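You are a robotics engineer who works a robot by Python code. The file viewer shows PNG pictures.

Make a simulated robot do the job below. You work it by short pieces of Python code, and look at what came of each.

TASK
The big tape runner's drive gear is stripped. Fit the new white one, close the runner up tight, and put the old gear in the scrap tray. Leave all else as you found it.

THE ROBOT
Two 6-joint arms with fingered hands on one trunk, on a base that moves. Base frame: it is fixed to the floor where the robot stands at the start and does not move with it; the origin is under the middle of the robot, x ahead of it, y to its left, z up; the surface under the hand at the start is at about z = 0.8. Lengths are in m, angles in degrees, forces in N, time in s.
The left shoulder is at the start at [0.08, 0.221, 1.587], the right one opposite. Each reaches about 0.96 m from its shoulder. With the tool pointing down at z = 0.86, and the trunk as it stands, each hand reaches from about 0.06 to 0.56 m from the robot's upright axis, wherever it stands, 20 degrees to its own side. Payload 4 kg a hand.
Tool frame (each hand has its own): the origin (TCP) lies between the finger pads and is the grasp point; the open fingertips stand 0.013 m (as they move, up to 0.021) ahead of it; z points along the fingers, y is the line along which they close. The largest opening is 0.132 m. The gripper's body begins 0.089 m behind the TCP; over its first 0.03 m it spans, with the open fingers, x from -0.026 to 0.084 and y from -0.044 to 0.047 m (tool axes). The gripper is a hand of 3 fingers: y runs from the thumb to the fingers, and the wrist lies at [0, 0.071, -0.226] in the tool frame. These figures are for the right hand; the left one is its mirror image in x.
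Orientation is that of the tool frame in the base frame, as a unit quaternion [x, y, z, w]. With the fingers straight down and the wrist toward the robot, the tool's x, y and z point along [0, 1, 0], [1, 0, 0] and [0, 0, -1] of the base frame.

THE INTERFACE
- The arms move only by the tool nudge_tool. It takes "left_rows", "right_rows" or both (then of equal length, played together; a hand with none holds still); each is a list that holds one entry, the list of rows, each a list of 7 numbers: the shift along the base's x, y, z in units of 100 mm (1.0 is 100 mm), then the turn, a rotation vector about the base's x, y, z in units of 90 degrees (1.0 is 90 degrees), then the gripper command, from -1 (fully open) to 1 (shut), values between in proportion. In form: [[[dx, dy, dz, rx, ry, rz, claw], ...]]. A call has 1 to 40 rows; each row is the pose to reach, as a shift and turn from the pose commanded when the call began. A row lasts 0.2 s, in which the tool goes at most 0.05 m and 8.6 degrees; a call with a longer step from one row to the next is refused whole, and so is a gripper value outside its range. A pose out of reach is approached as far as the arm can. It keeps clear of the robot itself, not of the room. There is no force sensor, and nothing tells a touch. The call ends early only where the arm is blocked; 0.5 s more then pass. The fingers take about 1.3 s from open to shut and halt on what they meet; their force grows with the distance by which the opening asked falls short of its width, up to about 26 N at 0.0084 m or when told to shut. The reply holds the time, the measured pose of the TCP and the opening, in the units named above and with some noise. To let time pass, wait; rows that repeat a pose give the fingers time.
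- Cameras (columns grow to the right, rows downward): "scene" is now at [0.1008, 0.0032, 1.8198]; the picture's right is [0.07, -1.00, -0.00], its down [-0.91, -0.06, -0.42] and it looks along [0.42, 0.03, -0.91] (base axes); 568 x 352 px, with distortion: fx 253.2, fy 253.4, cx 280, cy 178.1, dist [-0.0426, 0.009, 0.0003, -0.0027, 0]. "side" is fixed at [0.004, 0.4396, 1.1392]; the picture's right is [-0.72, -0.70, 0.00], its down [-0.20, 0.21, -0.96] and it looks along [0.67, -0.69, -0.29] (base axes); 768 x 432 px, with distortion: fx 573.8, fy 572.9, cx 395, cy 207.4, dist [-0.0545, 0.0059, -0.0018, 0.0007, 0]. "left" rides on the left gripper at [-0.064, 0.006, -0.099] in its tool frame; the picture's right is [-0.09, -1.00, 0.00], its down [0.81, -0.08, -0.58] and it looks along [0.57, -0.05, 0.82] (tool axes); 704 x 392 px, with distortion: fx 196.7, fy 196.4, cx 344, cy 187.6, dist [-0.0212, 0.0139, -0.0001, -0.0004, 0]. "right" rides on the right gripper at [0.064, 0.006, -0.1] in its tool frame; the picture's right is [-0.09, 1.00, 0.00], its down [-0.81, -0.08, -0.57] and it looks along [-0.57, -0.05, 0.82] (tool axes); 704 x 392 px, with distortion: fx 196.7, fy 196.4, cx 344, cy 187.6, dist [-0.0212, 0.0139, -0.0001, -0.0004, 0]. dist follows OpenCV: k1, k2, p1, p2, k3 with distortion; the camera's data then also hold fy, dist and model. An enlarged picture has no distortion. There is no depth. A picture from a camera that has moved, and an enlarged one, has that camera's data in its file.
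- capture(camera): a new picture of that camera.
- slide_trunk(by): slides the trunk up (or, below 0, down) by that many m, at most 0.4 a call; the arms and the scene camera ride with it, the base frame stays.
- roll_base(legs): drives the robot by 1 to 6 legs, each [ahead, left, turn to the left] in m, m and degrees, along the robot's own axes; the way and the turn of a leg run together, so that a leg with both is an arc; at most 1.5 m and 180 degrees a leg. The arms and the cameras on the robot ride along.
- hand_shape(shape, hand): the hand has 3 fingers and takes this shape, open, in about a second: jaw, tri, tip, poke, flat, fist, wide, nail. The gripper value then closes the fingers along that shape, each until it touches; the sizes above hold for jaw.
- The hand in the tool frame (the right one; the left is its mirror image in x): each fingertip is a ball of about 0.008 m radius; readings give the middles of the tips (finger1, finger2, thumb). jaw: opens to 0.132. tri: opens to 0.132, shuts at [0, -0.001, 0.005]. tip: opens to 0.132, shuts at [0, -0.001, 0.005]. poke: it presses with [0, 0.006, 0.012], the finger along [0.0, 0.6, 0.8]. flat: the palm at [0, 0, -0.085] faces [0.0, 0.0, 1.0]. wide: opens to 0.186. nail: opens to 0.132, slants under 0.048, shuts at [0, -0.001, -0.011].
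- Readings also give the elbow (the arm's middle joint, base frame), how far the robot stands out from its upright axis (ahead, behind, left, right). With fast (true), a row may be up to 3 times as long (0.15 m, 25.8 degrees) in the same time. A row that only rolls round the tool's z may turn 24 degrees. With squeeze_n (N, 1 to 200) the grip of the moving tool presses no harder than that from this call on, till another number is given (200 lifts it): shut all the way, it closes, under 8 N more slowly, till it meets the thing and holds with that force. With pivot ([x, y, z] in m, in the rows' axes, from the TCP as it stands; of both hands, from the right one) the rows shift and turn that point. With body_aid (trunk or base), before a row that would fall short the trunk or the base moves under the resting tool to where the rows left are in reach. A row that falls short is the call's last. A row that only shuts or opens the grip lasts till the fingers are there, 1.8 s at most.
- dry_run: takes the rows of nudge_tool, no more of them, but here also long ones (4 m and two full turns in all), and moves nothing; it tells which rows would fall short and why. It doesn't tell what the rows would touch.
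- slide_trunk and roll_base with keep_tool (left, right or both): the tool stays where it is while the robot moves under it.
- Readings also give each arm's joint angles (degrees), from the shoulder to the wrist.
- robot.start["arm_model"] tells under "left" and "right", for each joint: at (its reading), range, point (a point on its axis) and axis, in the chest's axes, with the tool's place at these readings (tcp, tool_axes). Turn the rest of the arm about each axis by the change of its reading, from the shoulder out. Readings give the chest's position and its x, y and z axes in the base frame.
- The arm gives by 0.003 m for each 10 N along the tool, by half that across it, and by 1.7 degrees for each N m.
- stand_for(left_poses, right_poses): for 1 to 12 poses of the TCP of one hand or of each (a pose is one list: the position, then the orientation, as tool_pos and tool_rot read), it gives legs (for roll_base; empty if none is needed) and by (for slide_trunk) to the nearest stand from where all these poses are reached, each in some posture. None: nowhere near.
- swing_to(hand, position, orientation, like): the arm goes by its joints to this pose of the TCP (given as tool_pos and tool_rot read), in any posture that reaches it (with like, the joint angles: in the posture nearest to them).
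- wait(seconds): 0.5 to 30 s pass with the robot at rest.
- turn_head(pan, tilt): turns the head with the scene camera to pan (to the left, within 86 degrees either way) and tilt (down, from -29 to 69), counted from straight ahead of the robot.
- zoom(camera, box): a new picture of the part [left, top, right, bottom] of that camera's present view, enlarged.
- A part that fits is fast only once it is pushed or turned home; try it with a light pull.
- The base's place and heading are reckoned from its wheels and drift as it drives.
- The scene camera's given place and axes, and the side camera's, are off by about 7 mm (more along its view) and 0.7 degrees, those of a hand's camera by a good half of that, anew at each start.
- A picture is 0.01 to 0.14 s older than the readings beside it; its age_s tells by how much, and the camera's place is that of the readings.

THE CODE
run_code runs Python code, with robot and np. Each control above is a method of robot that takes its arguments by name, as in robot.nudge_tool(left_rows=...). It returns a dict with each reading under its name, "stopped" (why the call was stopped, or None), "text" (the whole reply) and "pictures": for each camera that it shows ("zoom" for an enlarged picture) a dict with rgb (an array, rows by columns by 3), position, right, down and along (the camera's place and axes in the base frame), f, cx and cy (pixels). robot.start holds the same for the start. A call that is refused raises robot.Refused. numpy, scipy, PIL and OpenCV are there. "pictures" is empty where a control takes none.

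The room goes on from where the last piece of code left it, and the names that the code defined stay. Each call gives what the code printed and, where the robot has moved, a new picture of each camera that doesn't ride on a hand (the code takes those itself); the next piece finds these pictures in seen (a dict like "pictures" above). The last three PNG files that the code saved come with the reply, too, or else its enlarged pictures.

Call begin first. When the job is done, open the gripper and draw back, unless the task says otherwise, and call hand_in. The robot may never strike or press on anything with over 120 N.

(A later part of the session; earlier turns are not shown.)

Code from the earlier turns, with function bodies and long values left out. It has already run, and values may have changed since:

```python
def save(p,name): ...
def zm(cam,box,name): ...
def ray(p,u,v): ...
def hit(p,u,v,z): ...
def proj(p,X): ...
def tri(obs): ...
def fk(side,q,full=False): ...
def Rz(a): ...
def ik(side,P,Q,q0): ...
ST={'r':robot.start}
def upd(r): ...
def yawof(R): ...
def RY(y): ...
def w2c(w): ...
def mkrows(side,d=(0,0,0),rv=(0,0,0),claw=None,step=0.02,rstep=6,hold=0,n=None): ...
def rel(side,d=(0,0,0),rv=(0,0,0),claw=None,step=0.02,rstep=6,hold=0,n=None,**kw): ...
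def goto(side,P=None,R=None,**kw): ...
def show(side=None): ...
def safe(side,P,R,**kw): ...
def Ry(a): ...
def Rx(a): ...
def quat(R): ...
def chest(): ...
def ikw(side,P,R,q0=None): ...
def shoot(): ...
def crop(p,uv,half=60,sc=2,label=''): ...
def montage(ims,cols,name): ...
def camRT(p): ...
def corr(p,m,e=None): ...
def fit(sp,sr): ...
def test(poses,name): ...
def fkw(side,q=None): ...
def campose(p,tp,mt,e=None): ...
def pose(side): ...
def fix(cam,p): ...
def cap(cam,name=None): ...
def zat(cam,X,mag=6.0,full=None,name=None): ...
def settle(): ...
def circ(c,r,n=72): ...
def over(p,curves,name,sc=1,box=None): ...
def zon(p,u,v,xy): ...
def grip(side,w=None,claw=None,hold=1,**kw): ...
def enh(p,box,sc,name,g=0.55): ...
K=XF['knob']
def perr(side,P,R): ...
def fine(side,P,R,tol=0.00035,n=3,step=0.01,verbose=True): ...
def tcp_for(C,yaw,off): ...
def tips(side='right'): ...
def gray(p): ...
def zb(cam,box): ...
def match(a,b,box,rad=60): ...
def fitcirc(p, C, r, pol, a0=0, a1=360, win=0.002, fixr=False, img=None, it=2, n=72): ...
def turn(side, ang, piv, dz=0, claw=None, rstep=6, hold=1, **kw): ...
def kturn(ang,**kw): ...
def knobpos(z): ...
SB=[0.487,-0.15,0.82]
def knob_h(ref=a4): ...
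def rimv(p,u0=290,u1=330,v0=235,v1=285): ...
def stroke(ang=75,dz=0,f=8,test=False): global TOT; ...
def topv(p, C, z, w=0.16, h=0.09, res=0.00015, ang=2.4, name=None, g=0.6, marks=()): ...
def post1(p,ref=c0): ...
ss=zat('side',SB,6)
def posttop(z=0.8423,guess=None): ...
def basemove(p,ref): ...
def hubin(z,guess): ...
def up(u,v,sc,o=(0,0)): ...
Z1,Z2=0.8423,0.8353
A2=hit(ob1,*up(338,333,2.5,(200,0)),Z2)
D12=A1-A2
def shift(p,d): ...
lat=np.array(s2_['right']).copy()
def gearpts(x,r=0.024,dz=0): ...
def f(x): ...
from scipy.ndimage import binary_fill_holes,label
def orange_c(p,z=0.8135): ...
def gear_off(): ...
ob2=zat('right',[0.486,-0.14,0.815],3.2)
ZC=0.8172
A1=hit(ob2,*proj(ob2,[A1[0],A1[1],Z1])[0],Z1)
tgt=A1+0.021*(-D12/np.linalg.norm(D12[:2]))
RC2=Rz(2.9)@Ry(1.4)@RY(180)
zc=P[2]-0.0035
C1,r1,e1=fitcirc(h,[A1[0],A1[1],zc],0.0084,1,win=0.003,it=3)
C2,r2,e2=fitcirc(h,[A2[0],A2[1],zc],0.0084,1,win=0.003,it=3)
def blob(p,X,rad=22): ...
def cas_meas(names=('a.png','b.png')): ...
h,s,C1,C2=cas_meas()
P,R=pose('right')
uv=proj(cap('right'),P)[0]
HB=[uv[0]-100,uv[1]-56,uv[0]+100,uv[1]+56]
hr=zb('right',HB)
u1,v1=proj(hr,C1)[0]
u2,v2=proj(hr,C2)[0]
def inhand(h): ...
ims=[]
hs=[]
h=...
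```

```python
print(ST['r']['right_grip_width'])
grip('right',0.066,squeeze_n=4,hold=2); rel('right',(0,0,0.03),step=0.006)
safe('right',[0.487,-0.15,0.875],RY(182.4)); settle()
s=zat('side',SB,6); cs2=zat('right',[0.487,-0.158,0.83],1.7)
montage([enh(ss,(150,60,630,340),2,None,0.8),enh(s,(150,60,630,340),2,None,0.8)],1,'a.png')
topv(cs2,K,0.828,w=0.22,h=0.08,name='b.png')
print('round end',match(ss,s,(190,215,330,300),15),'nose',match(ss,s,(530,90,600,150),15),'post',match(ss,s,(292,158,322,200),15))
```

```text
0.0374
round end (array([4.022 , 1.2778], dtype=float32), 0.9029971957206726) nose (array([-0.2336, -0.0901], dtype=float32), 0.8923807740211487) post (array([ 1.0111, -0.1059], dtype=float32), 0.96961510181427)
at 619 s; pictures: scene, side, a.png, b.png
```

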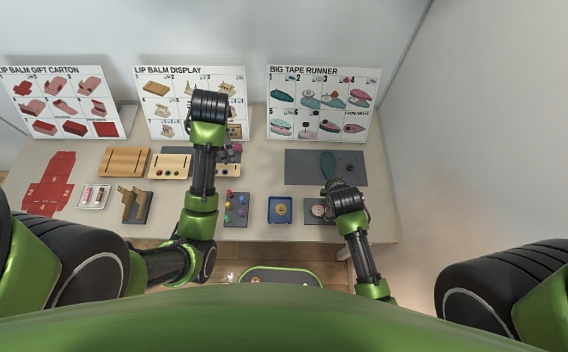

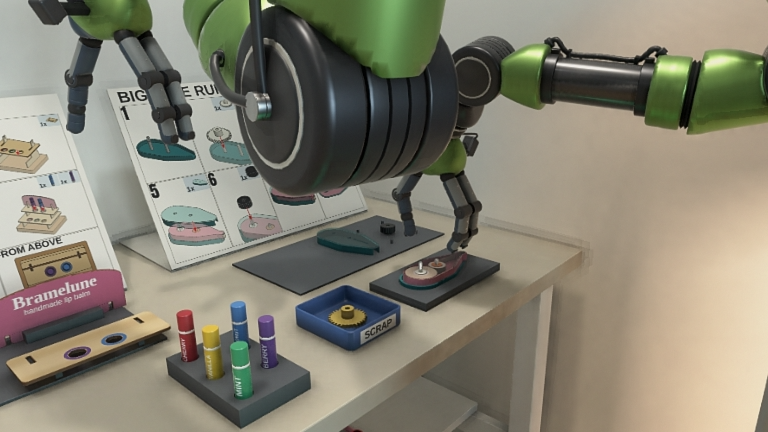

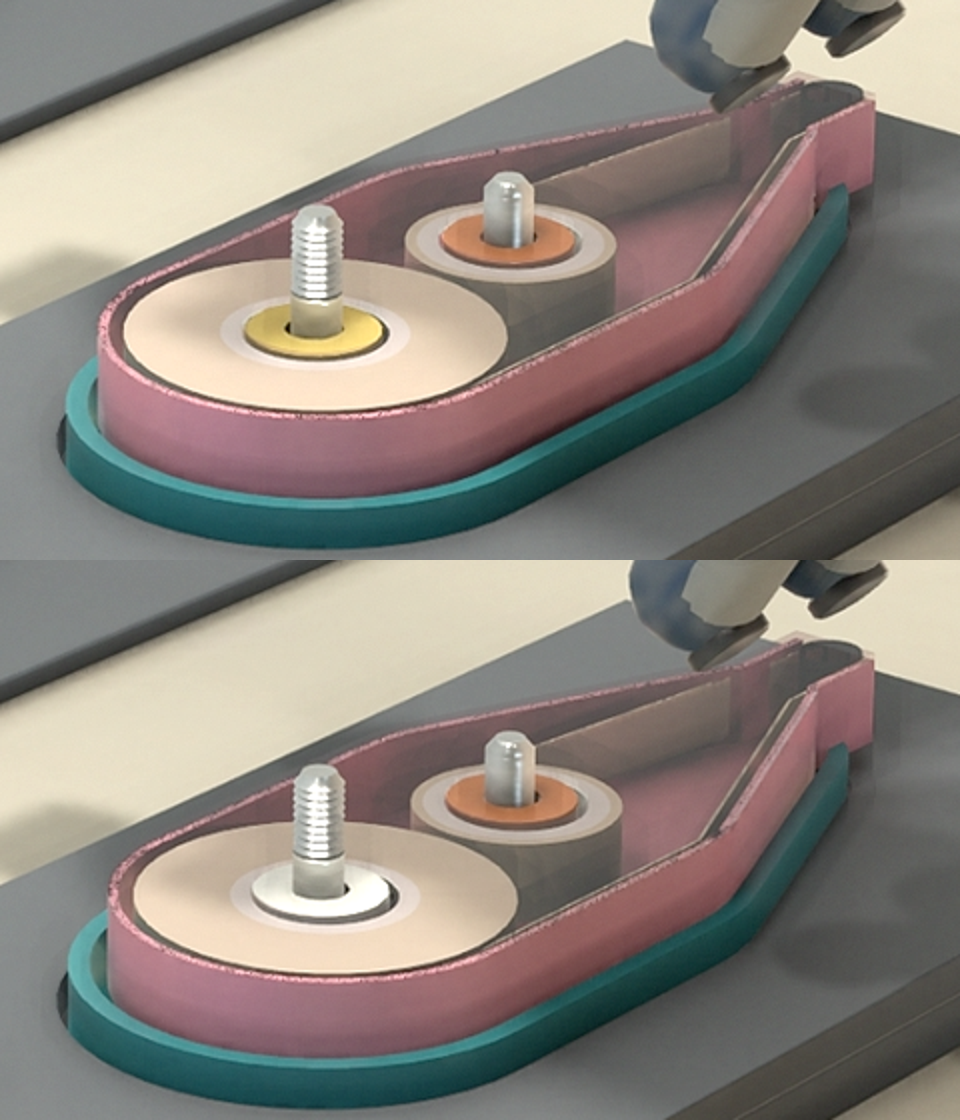

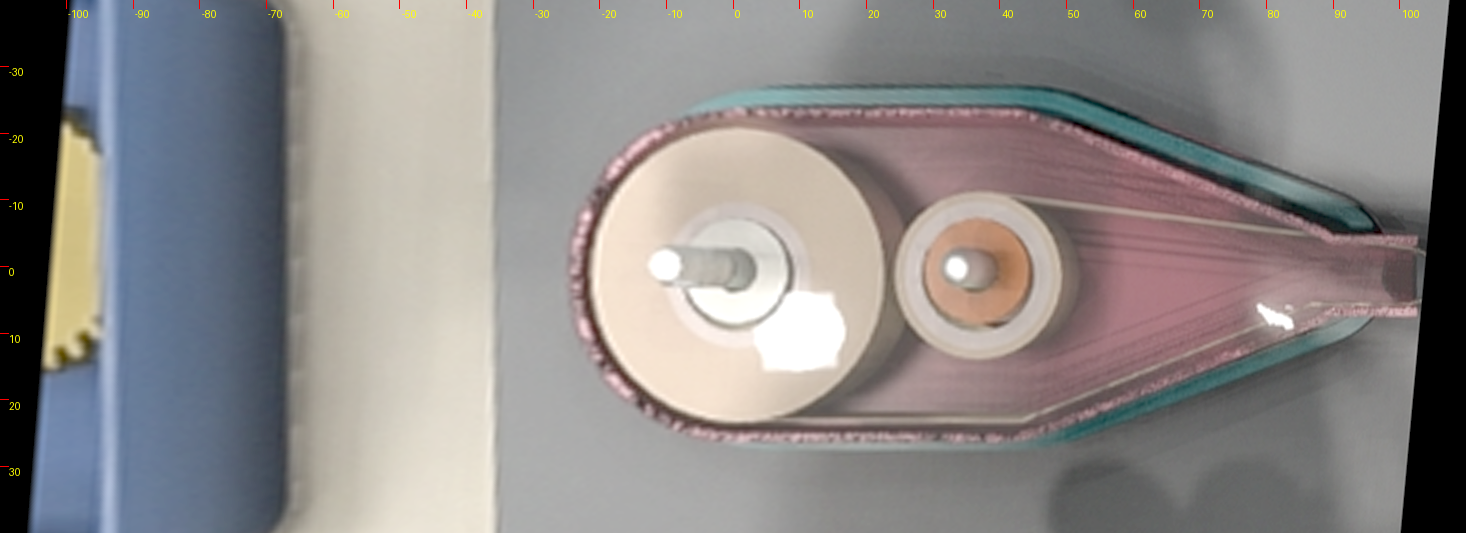

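```python
grip('right',0.072)
safe('right',[0.60,-0.16,0.885],RY(140)); safe('right',[0.692,-0.164,0.855],RY(93)); settle(); show('right')
hv=zat('right',[0.69,-0.164,0.817],2.2)
topv(hv,[0.69,-0.164],ZC,w=0.14,h=0.08,res=0.00012,ang=-90,name='a.png');
```

```text
right [ 0.6912 -0.1639  0.8529] yaw 93.0 z [ 0.0012  0.0025 -1.    ] w 0.0712 q [-13.9, 23.8, 0.0, 60.9, -39.0, -92.9, -78.2]
at 625 s; pictures: scene, side, a.png
```

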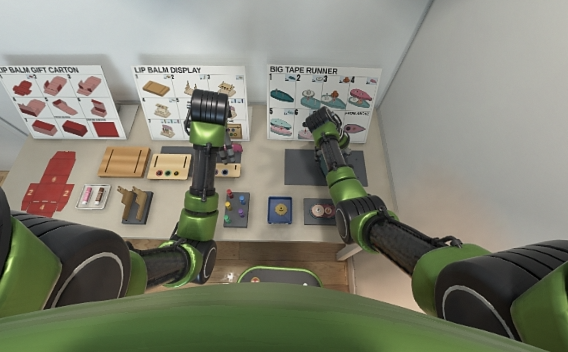

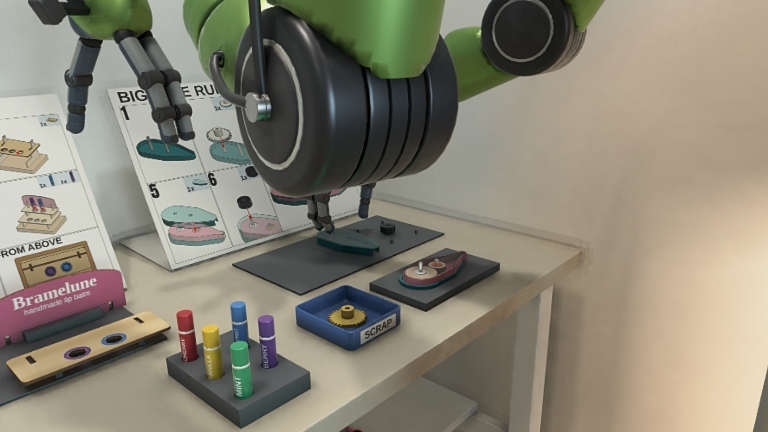

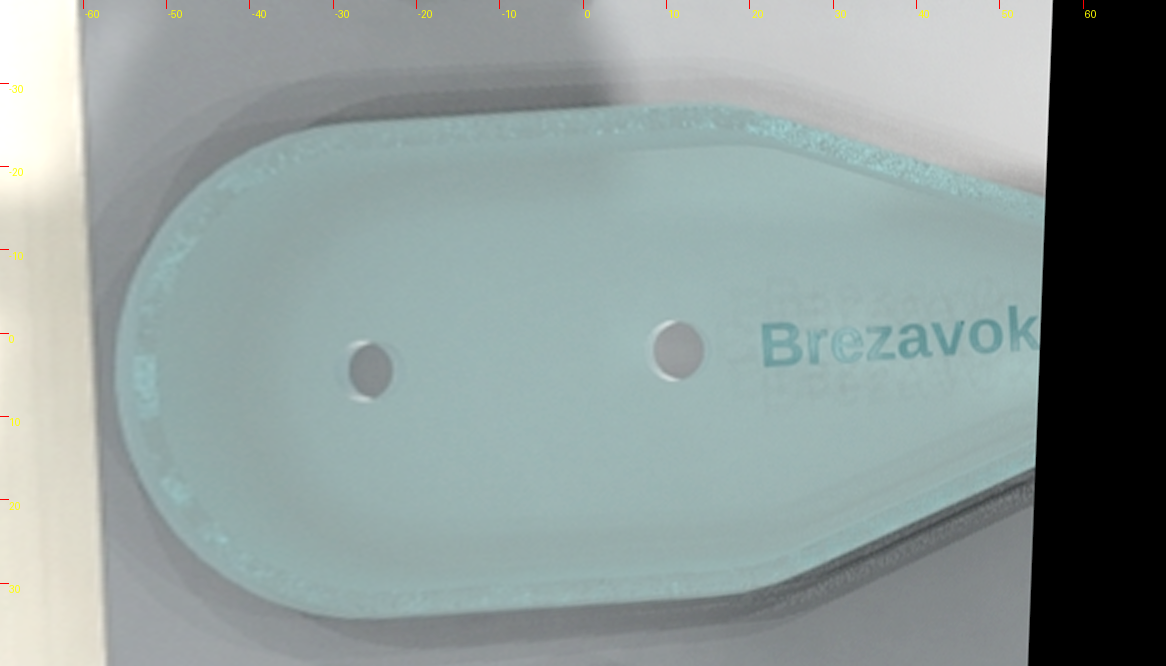

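```python
def relev(p,X,z): return hit(p,*proj(p,X)[0],z)
H1=relev(hv,[0.7162,-0.1593,ZC],0.8185); H2=relev(hv,[0.6791,-0.1618,ZC],0.8185); print(H1,H2,np.linalg.norm(H1-H2))
ex=(H2-H1)/np.linalg.norm(H2-H1); a=-90+3.7
RV=Rz(a)@Ry(1.4)@RY(180); CGv=H1+0.025*ex; CGv[2]=0
fine('right',CGv+[0,0,0.834],RV,n=1,step=0.008)
fine('right',CGv+[0,0,0.8195],RV,n=1,step=0.003); print(tips())
q0=zat('side',[0.68,-0.166,0.815],6); h0=zat('right',pose('right')[0],2.2)
r=grip('right',claw=1,squeeze_n=3,hold=3); print(r['right_grip_width'],r['right_fingertips']); show('right'); print(tips())
rel('right',(0,0,0.008),step=0.002,hold=2); r=ST['r']; print(r['right_grip_width'],r['right_fingertips'])
q1=zat('side',[0.68,-0.166,0.815],6); h1=zat('right',pose('right')[0],2.2)
montage([enh(q0,(100,40,668,360),1.6,None),enh(q1,(100,40,668,360),1.6,None)],1,'a.png')
montage([enh(h0,(0,0,704,390),1.2,None),enh(h1,(0,0,704,390),1.2,None)],1,'b.png')
```

```text
[ 0.7153 -0.1593  0.8185] [ 0.6786 -0.1618  0.8185] 0.03681075749515718
fine [-2.12 -0.37 -2.52  0.48] [ 0.1   0.03 -0.41  0.3 ]
fine [-0.49 -0.02 -1.25  0.53] [-0.09  0.11 -0.7   0.55]
[array([ 0.6757, -0.1186,  0.8157]), array([ 0.6996, -0.1164,  0.8163]), array([ 0.6932, -0.2067,  0.8158])]
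0.055 [[0.0124, 0.0296, 0.0054], [-0.0128, 0.0309, 0.0051], [-0.0003, -0.0417, 0.0042]]
right [ 0.6909 -0.1612  0.821 ] yaw 93.5 z [-0.0019  0.0233 -0.9997] w 0.055 q [-13.7, 25.3, 0.0, 53.3, -37.9, -87.5, -75.0]
[array([ 0.6767, -0.1322,  0.8163]), array([ 0.7018, -0.1294,  0.8166]), array([ 0.6937, -0.2027,  0.8158])]
0.0547 [[0.0116, 0.0313, 0.005], [-0.0118, 0.0313, 0.0064], [0.0002, -0.0412, 0.0035]]
at 631 s; pictures: scene, side, a.png, b.png
```

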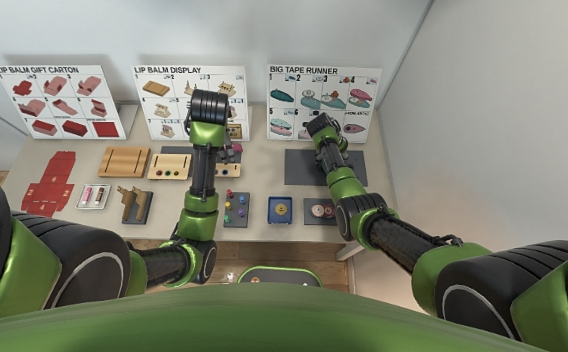

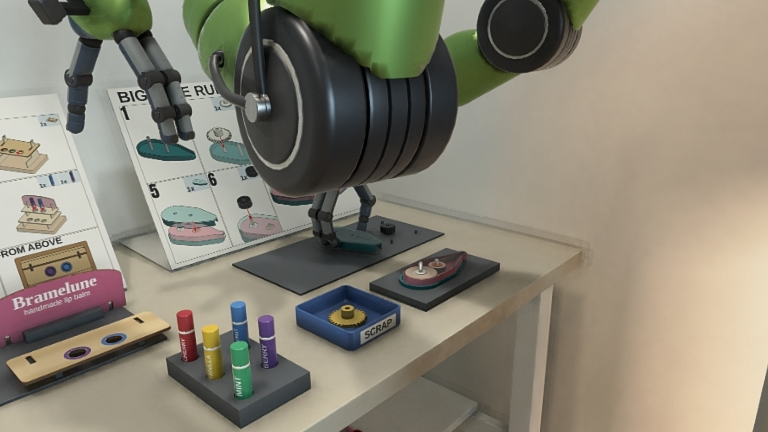

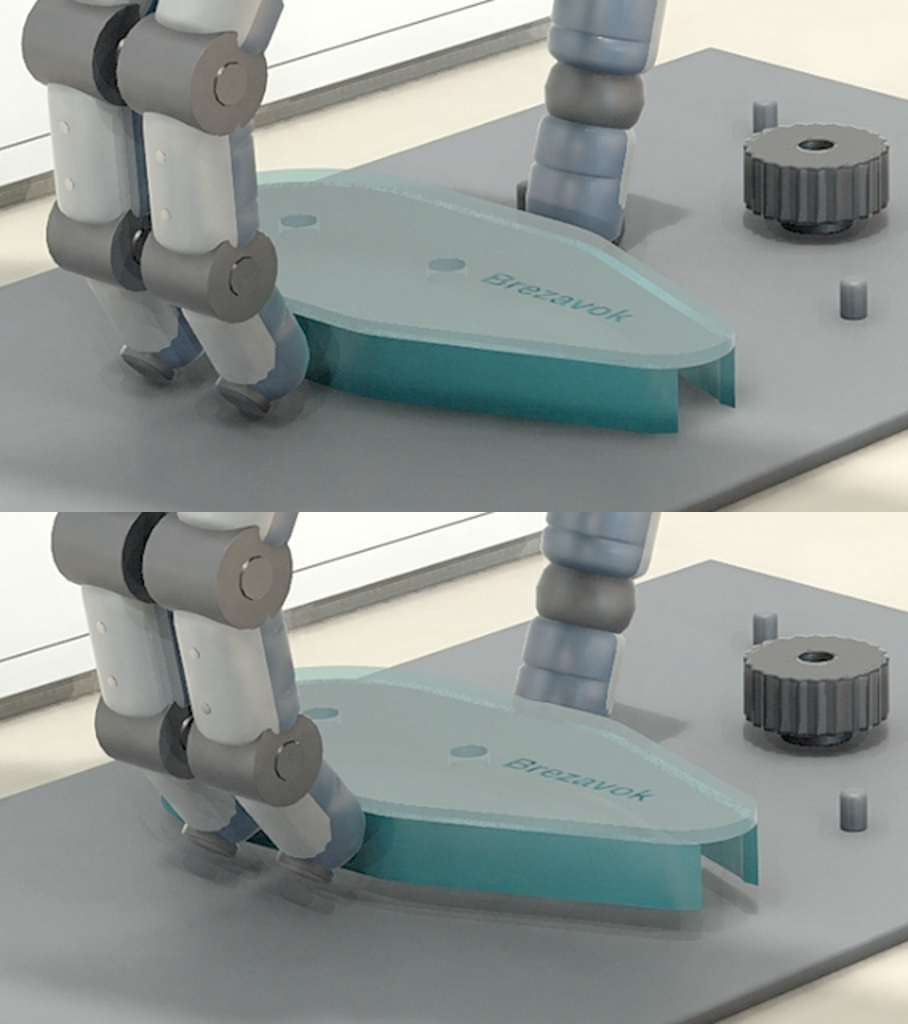

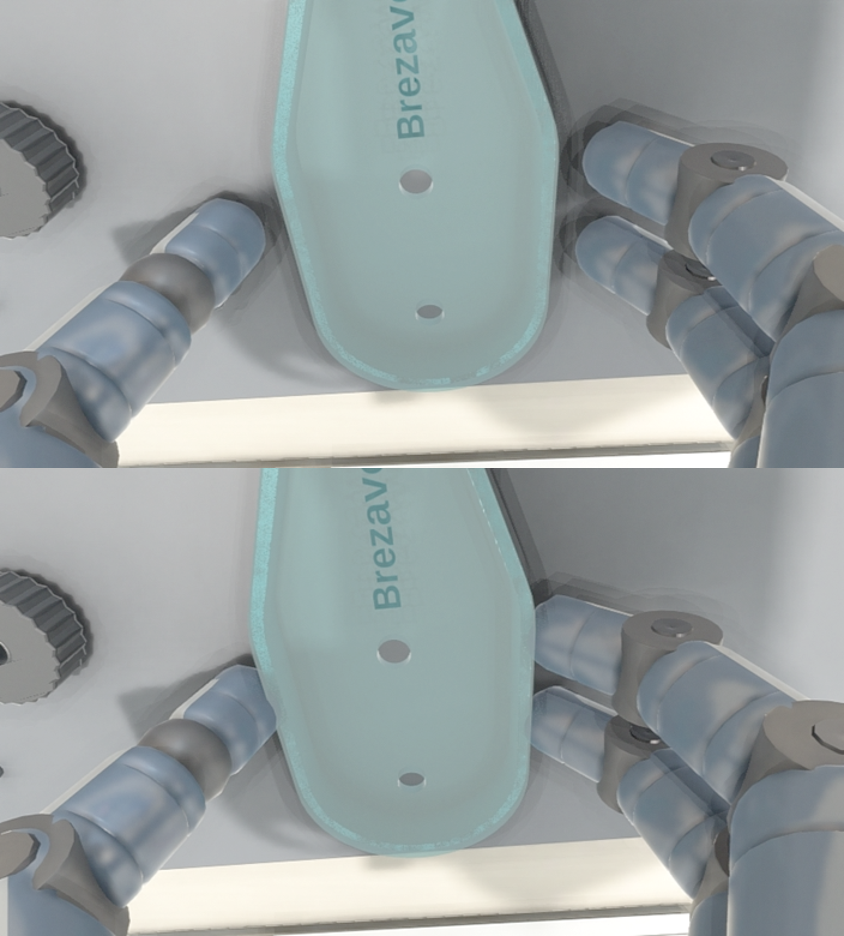

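```python
rel('right',(0,0,0.042),step=0.004)
ANG=2.0; EX=Rz(ANG)@np.array([0,-1.,0]); EY=Rz(ANG)@np.array([1.,0,0])
RV2=Rz(ANG)@Ry(1.4)@RY(180); tgt=np.array([0.4857,-0.1208,0])+0.025*EX-0.005*EY
safe('right',[0.59,-0.155,0.872],Rz(-44)@RV2,step=0.007,rstep=3); safe('right',tgt+[0,0,0.872],RV2,step=0.007,rstep=3)
goto('right',tgt+[0,0,0.863],RV2,step=0.002,hold=2); show('right'); print(ST['r']['right_grip_width'],ST['r']['right_fingertips'])
P,R=pose('right'); h=zat('right',P+[0.004,0.003,-0.008],3.4); s=zat('side',SB,6)
enh(h,(150,0,560,390),2.4,'a.png',0.8); enh(s,(130,0,630,340),2.4,'b.png',0.7);
```

```text
right [ 0.4812 -0.1464  0.862 ] yaw -178.2 z [-0.0228 -0.0047 -0.9997] w 0.0547 q [-17.0, -20.6, 0.0, 113.3, -11.6, -55.7, -161.5]
0.0547 [[0.0116, 0.0313, 0.005], [-0.0118, 0.0313, 0.0064], [0.0002, -0.0412, 0.0035]]
at 642 s; pictures: scene, side, a.png, b.png
```

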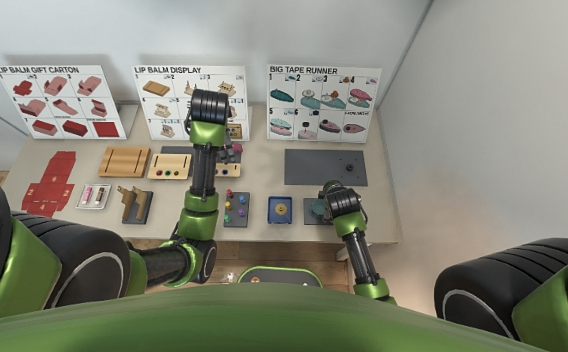

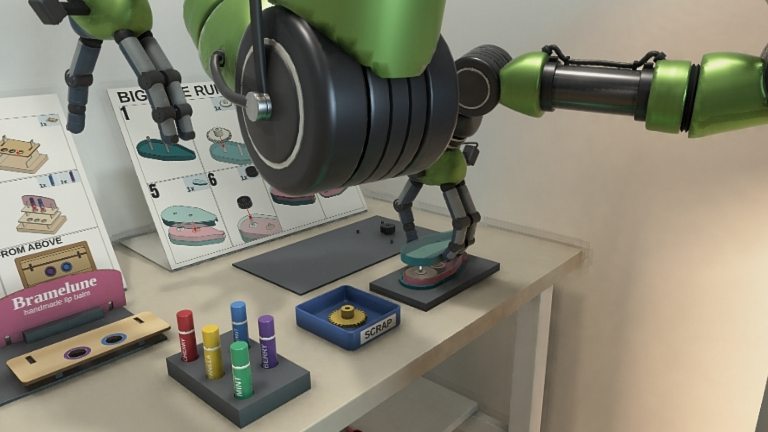

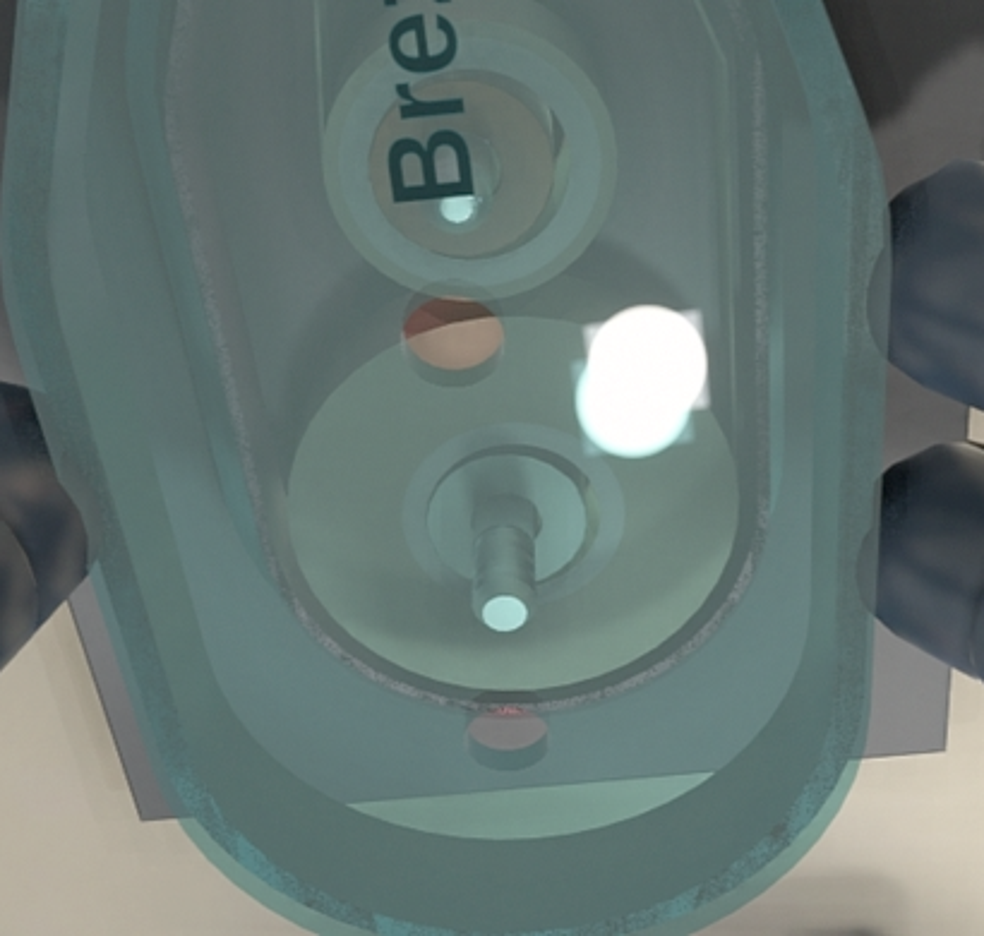

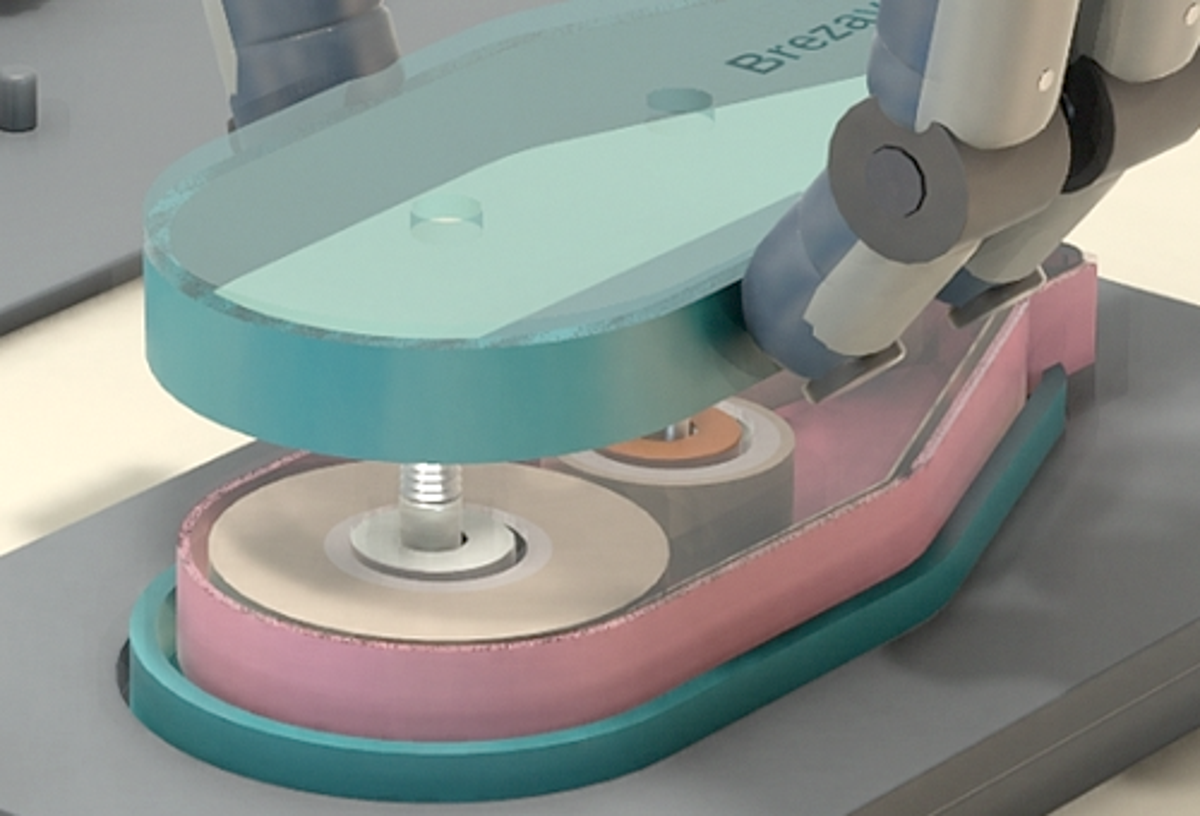

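```python
oh=(150,0); os_=(130,0)
B1=hit(h,*up(504,613,2.4,oh),Z1); B2=hit(h,*up(457,208,2.4,oh),Z2); print(B1,B2,np.linalg.norm((B1-B2)[:2]))
S1=zon(s,*up(431,470,2.4,os_),B1); print('side lat err',(S1-B1)@lat*1000)
sc_=shift(s,lat*((B1-S1)@lat))
T1,e1=tri([(h,*up(508,738,2.4,oh)),(sc_,*up(446,208,2.4,os_))]); T2,e2=tri([(h,*up(453.5,342,2.4,oh)),(sc_,*up(679,99,2.4,os_))]); print(T1,e1,T2,e2,np.linalg.norm(T1-T2))
print((T1-B1)*1000,(T2-B2)*1000)
over(sc_,[circ(T1,0.0292),circ(T1-[0,0,0.013],0.0292)],'a.png',2.4,(130,0,630,340))
topv(h,B1,0.86,w=0.13,h=0.08,res=0.00012,ang=0,name='b.png',marks=[circ([T1[0],T1[1],0.86],0.0292)]);
```

```text
[ 0.4852 -0.1206  0.8423] [ 0.4866 -0.1568  0.8353] 0.03620430389327854
side lat err 0.15205491350440642
[ 0.485  -0.1224  0.8611] [0.13, 0.13] [ 0.4863 -0.1587  0.8621] [0.08, 0.08] 0.036362153994850224
[-0.1987 -1.7372 18.8131] [-0.3139 -1.8851 26.8385]
at 642 s; pictures: a.png, b.png
```

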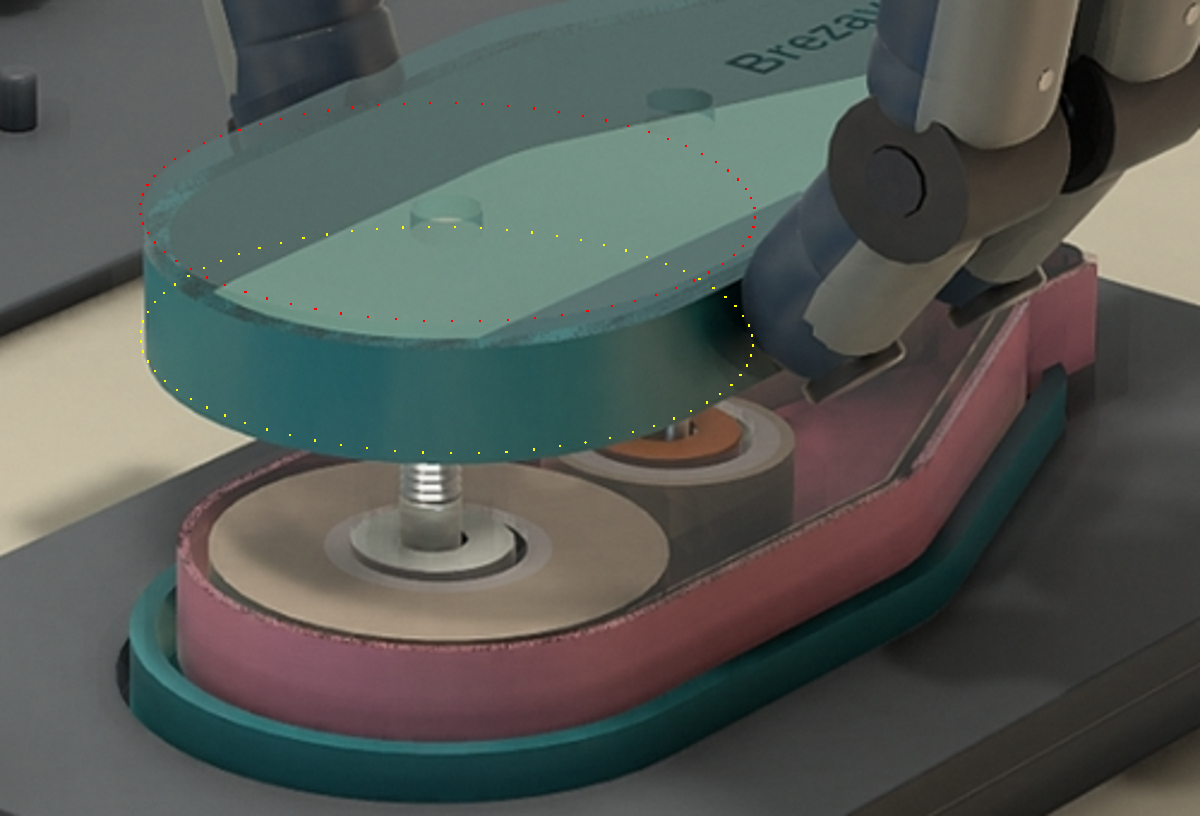

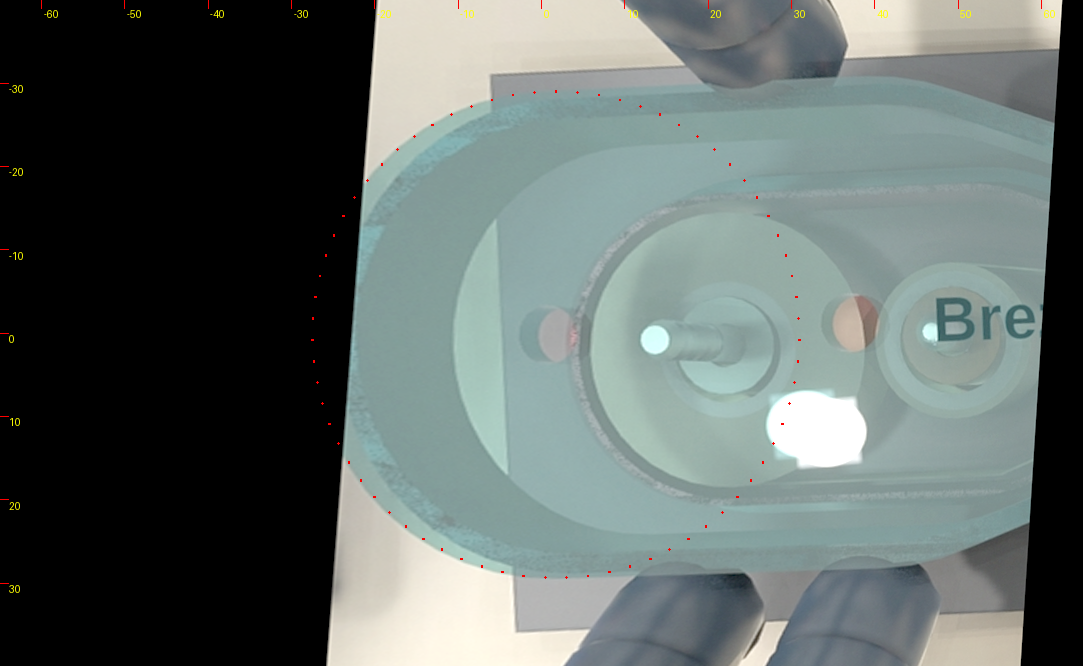

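```python
P,R=pose('right'); CH1=R.T@(T1-P); CH2=R.T@(T2-P)
rel('right',(0.0,0.0018,0),(1.2,-0.9,0.1),hold=1,n=3)
rel('right',(0,0,0.8468-pose('right')[0][2]),step=0.0015,hold=2); show('right')
def cov_meas(save_=True):
    P,R=pose('right'); h=zat('right',P+[0.004,0.005,-0.004],3.6); s=zat('side',SB,6)
    T1=P+R@CH1; T2=P+R@CH2
    b1=hit(h,*blob(h,[T1[0],T1[1],Z1],16),Z1); b2=hit(h,*blob(h,[T2[0],T2[1],Z2],16),Z2)
    print('hole-post',np.round((T1-b1)*1000,2),np.round((T2-b2)*1000,2))
    if save_:
        over(h,[circ(T1,0.0035,30),circ(T2,0.0035,30),[b1],[b2]],'a.png',2.4,(150,0,560,390)); enh(s,(130,40,630,340),2.4,'b.png',0.7)
    return T1-b1,T2-b2,h,s
o1,o2,h,s=cov_meas()
```

```text
right [ 0.4818 -0.143   0.8462] yaw -177.7 z [-0.0079  0.0194 -0.9998] w 0.0547 q [-16.6, -20.9, 0.0, 110.7, -10.5, -51.5, -161.5]
hole-post [0.88 2.7  3.72] [ 0.71  1.63 10.88]
at 646 s; pictures: scene, side, a.png, b.png
```

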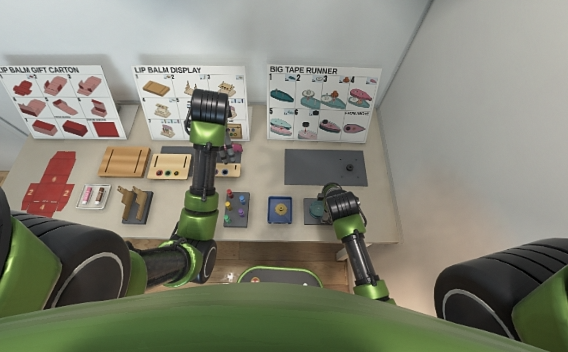

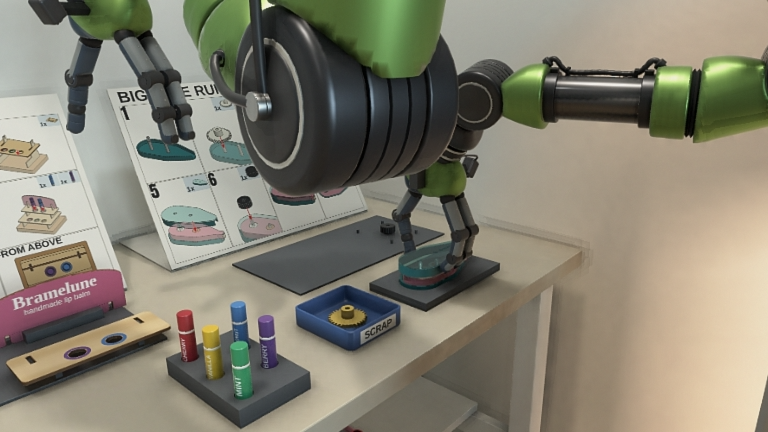

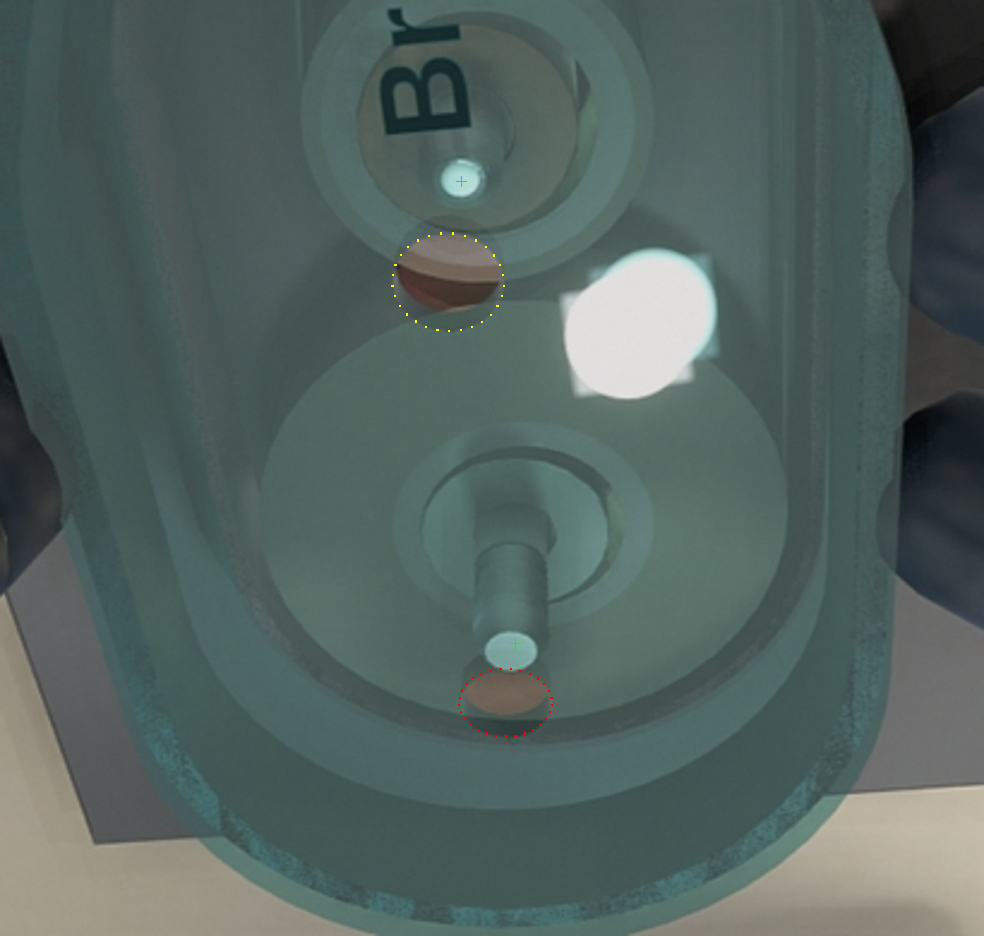

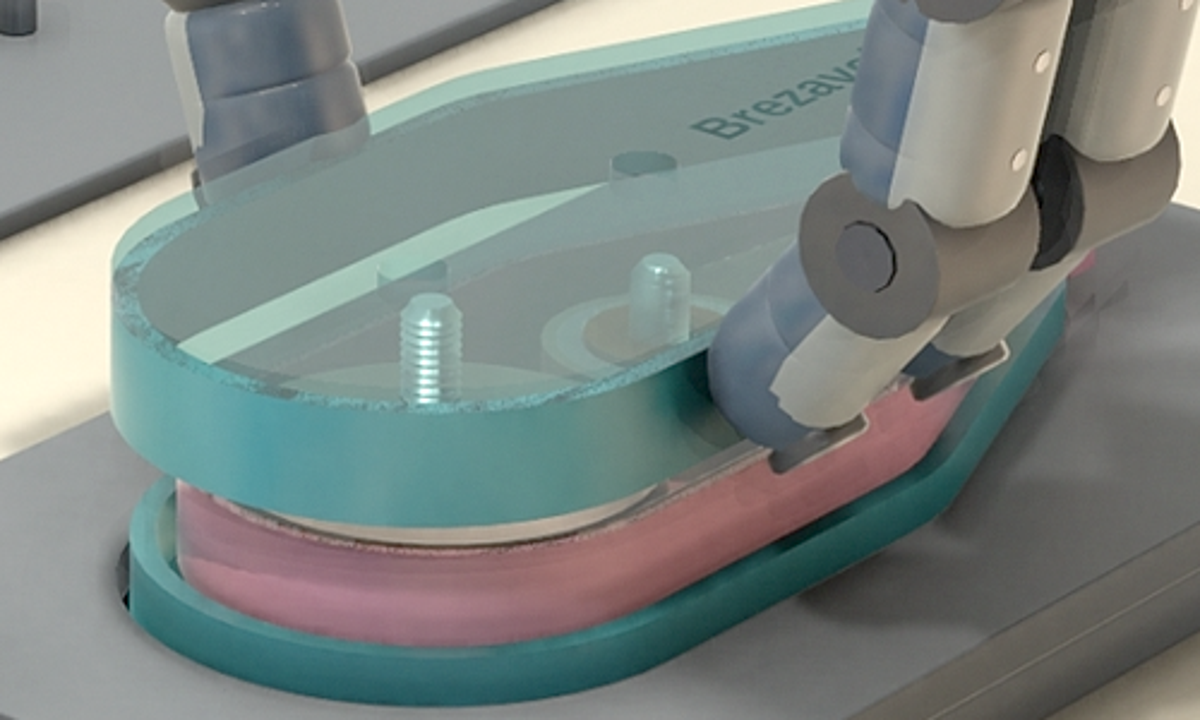

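```python
def cov_meas(save_=True):
    P,R=pose('right'); h=zat('right',P+[0.004,0.005,-0.004],3.6); s=zat('side',SB,6)
    T1=P+R@CH1; T2=P+R@CH2
    b1=hit(h,*blob(h,B1,24),Z1); b2=hit(h,*blob(h,B2,22),Z2)
    print('hole-post',np.round((T1-b1)*1000,2),np.round((T2-b2)*1000,2))
    if save_:
        over(h,[circ(T1,0.0035,30),circ(T2,0.0035,30),[b1],[b2]],'a.png',2.4,(150,0,560,390)); enh(s,(130,40,630,340),2.4,'b.png',0.7)
    return T1-b1,T2-b2,h,s
o1,o2,h,s=cov_meas(False)
for i in range(5):
    e=(o1+o2)[:2]/2-[-0.0002,0]
    if np.linalg.norm(e)<0.00045: break
    rel('right',(-e[0]*0.65,-e[1]*0.65,0),hold=2); o1,o2,h,s=cov_meas()
```

```text
hole-post [0.8  2.74 3.72] [ 0.72  1.64 10.88]
hole-post [-0.57 -1.11  3.52] [-0.53 -0.74 10.62]
hole-post [-0.58 -1.56  4.23] [-0.55 -0.87 11.39]
hole-post [ 0.04 -0.49  3.2 ] [ 0.24  0.24 10.35]
at 648 s; pictures: scene, side, a.png, b.png
```

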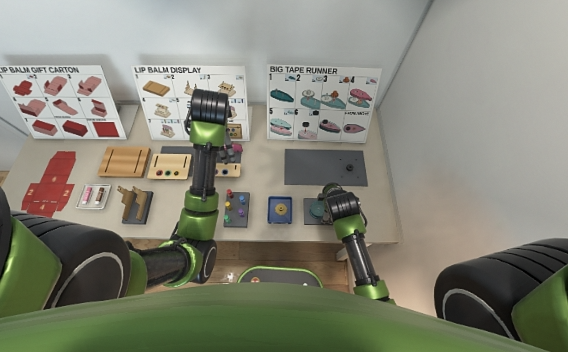

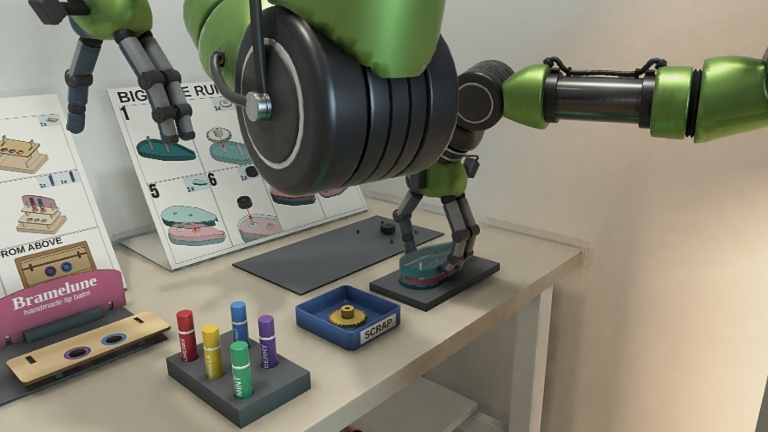

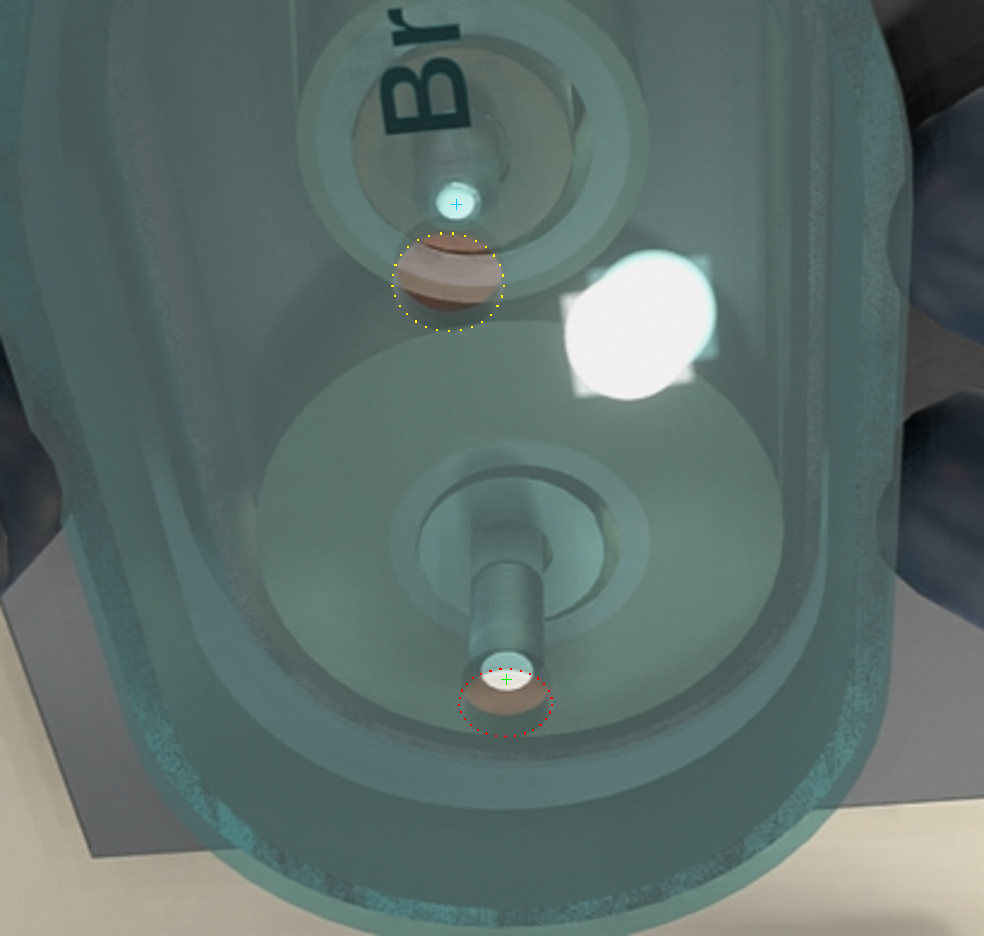

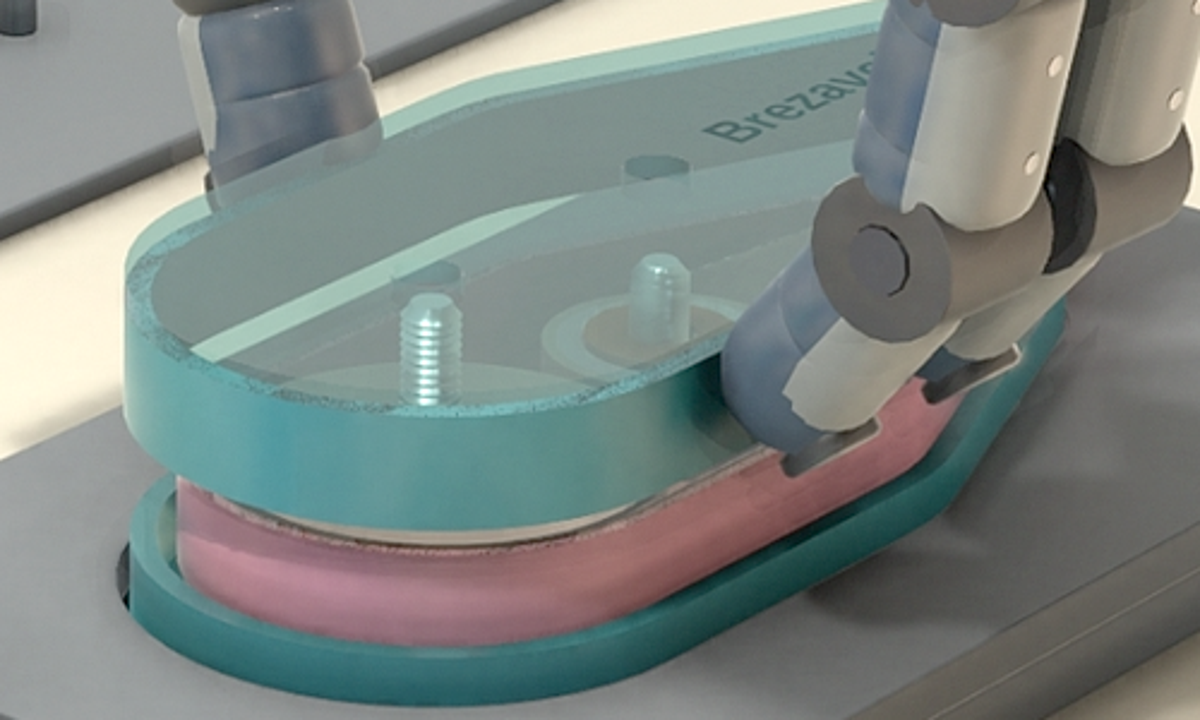

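```python
P,R=pose('right'); uv=proj(cap('right'),P+[0.004,0,0])[0]; HB=[uv[0]-100,uv[1]-60,uv[0]+100,uv[1]+52]
hr=zb('right',HB); u1,v1=proj(hr,P+R@CH1)[0]; u2,v2=proj(hr,P+R@CH2)[0]; print(u1,v1,u2,v2)
def inhand(h):
    a,ma=match(hr,h,(int(u2-35),int(max(0,v2-115)),int(u2+15),int(v2-55)),20); b,mb=match(hr,h,(int(u2+150),int(v2-90),int(u2+200),int(v2-55)),20); return np.round(a,1),round(ma,2),np.round(b,1),round(mb,2)
ims=[];hs=[]
for i in range(6):
    rel('right',(-0.00005,0,-0.0012),hold=1,n=2); h=zb('right',HB); ih=inhand(h); print(pose('right')[0],ih,ST['r']['right_grip_width'])
    bad=np.abs(ih[0]).max()>6
    if i in (2,5) or bad: ims.append(enh(zat('side',SB,6),(130,60,620,340),1.6,None,0.8)); hs.append(enh(h,(100,0,600,390),1.4,None,0.8))
    if bad: break
montage(ims,2,'a.png'); montage(hs,2,'b.png')
```

```text
362.32635260088904 314.51666518410525 339.03856097067415 144.39966725800332
[ 0.4821 -0.1434  0.8446] (array([-0.1, -0.6], dtype=float32), 0.98, array([ 0., -0.], dtype=float32), 0.99) 0.0547
[ 0.4808 -0.1435  0.8434] (array([-0. , -1.8], dtype=float32), 0.97, array([-0.1,  0.1], dtype=float32), 0.99) 0.0547
[ 0.4813 -0.1439  0.8435] (array([-0.1, -1. ], dtype=float32), 0.96, array([-0.1,  0.1], dtype=float32), 0.99) 0.0547
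[ 0.4812 -0.1441  0.8417] (array([-0.6, -1.7], dtype=float32), 0.92, array([-0.1,  3.4], dtype=float32), 0.98) 0.0548
[ 0.481  -0.1443  0.8405] (array([-0.5, -1.5], dtype=float32), 0.9, array([0.8, 8.1], dtype=float32), 0.96) 0.0548
[ 0.4805 -0.1438  0.8393] (array([-0.7, -2.6], dtype=float32), 0.91, array([ 1. , 10.8], dtype=float32), 0.95) 0.0548
at 653 s; pictures: scene, side, a.png, b.png
```

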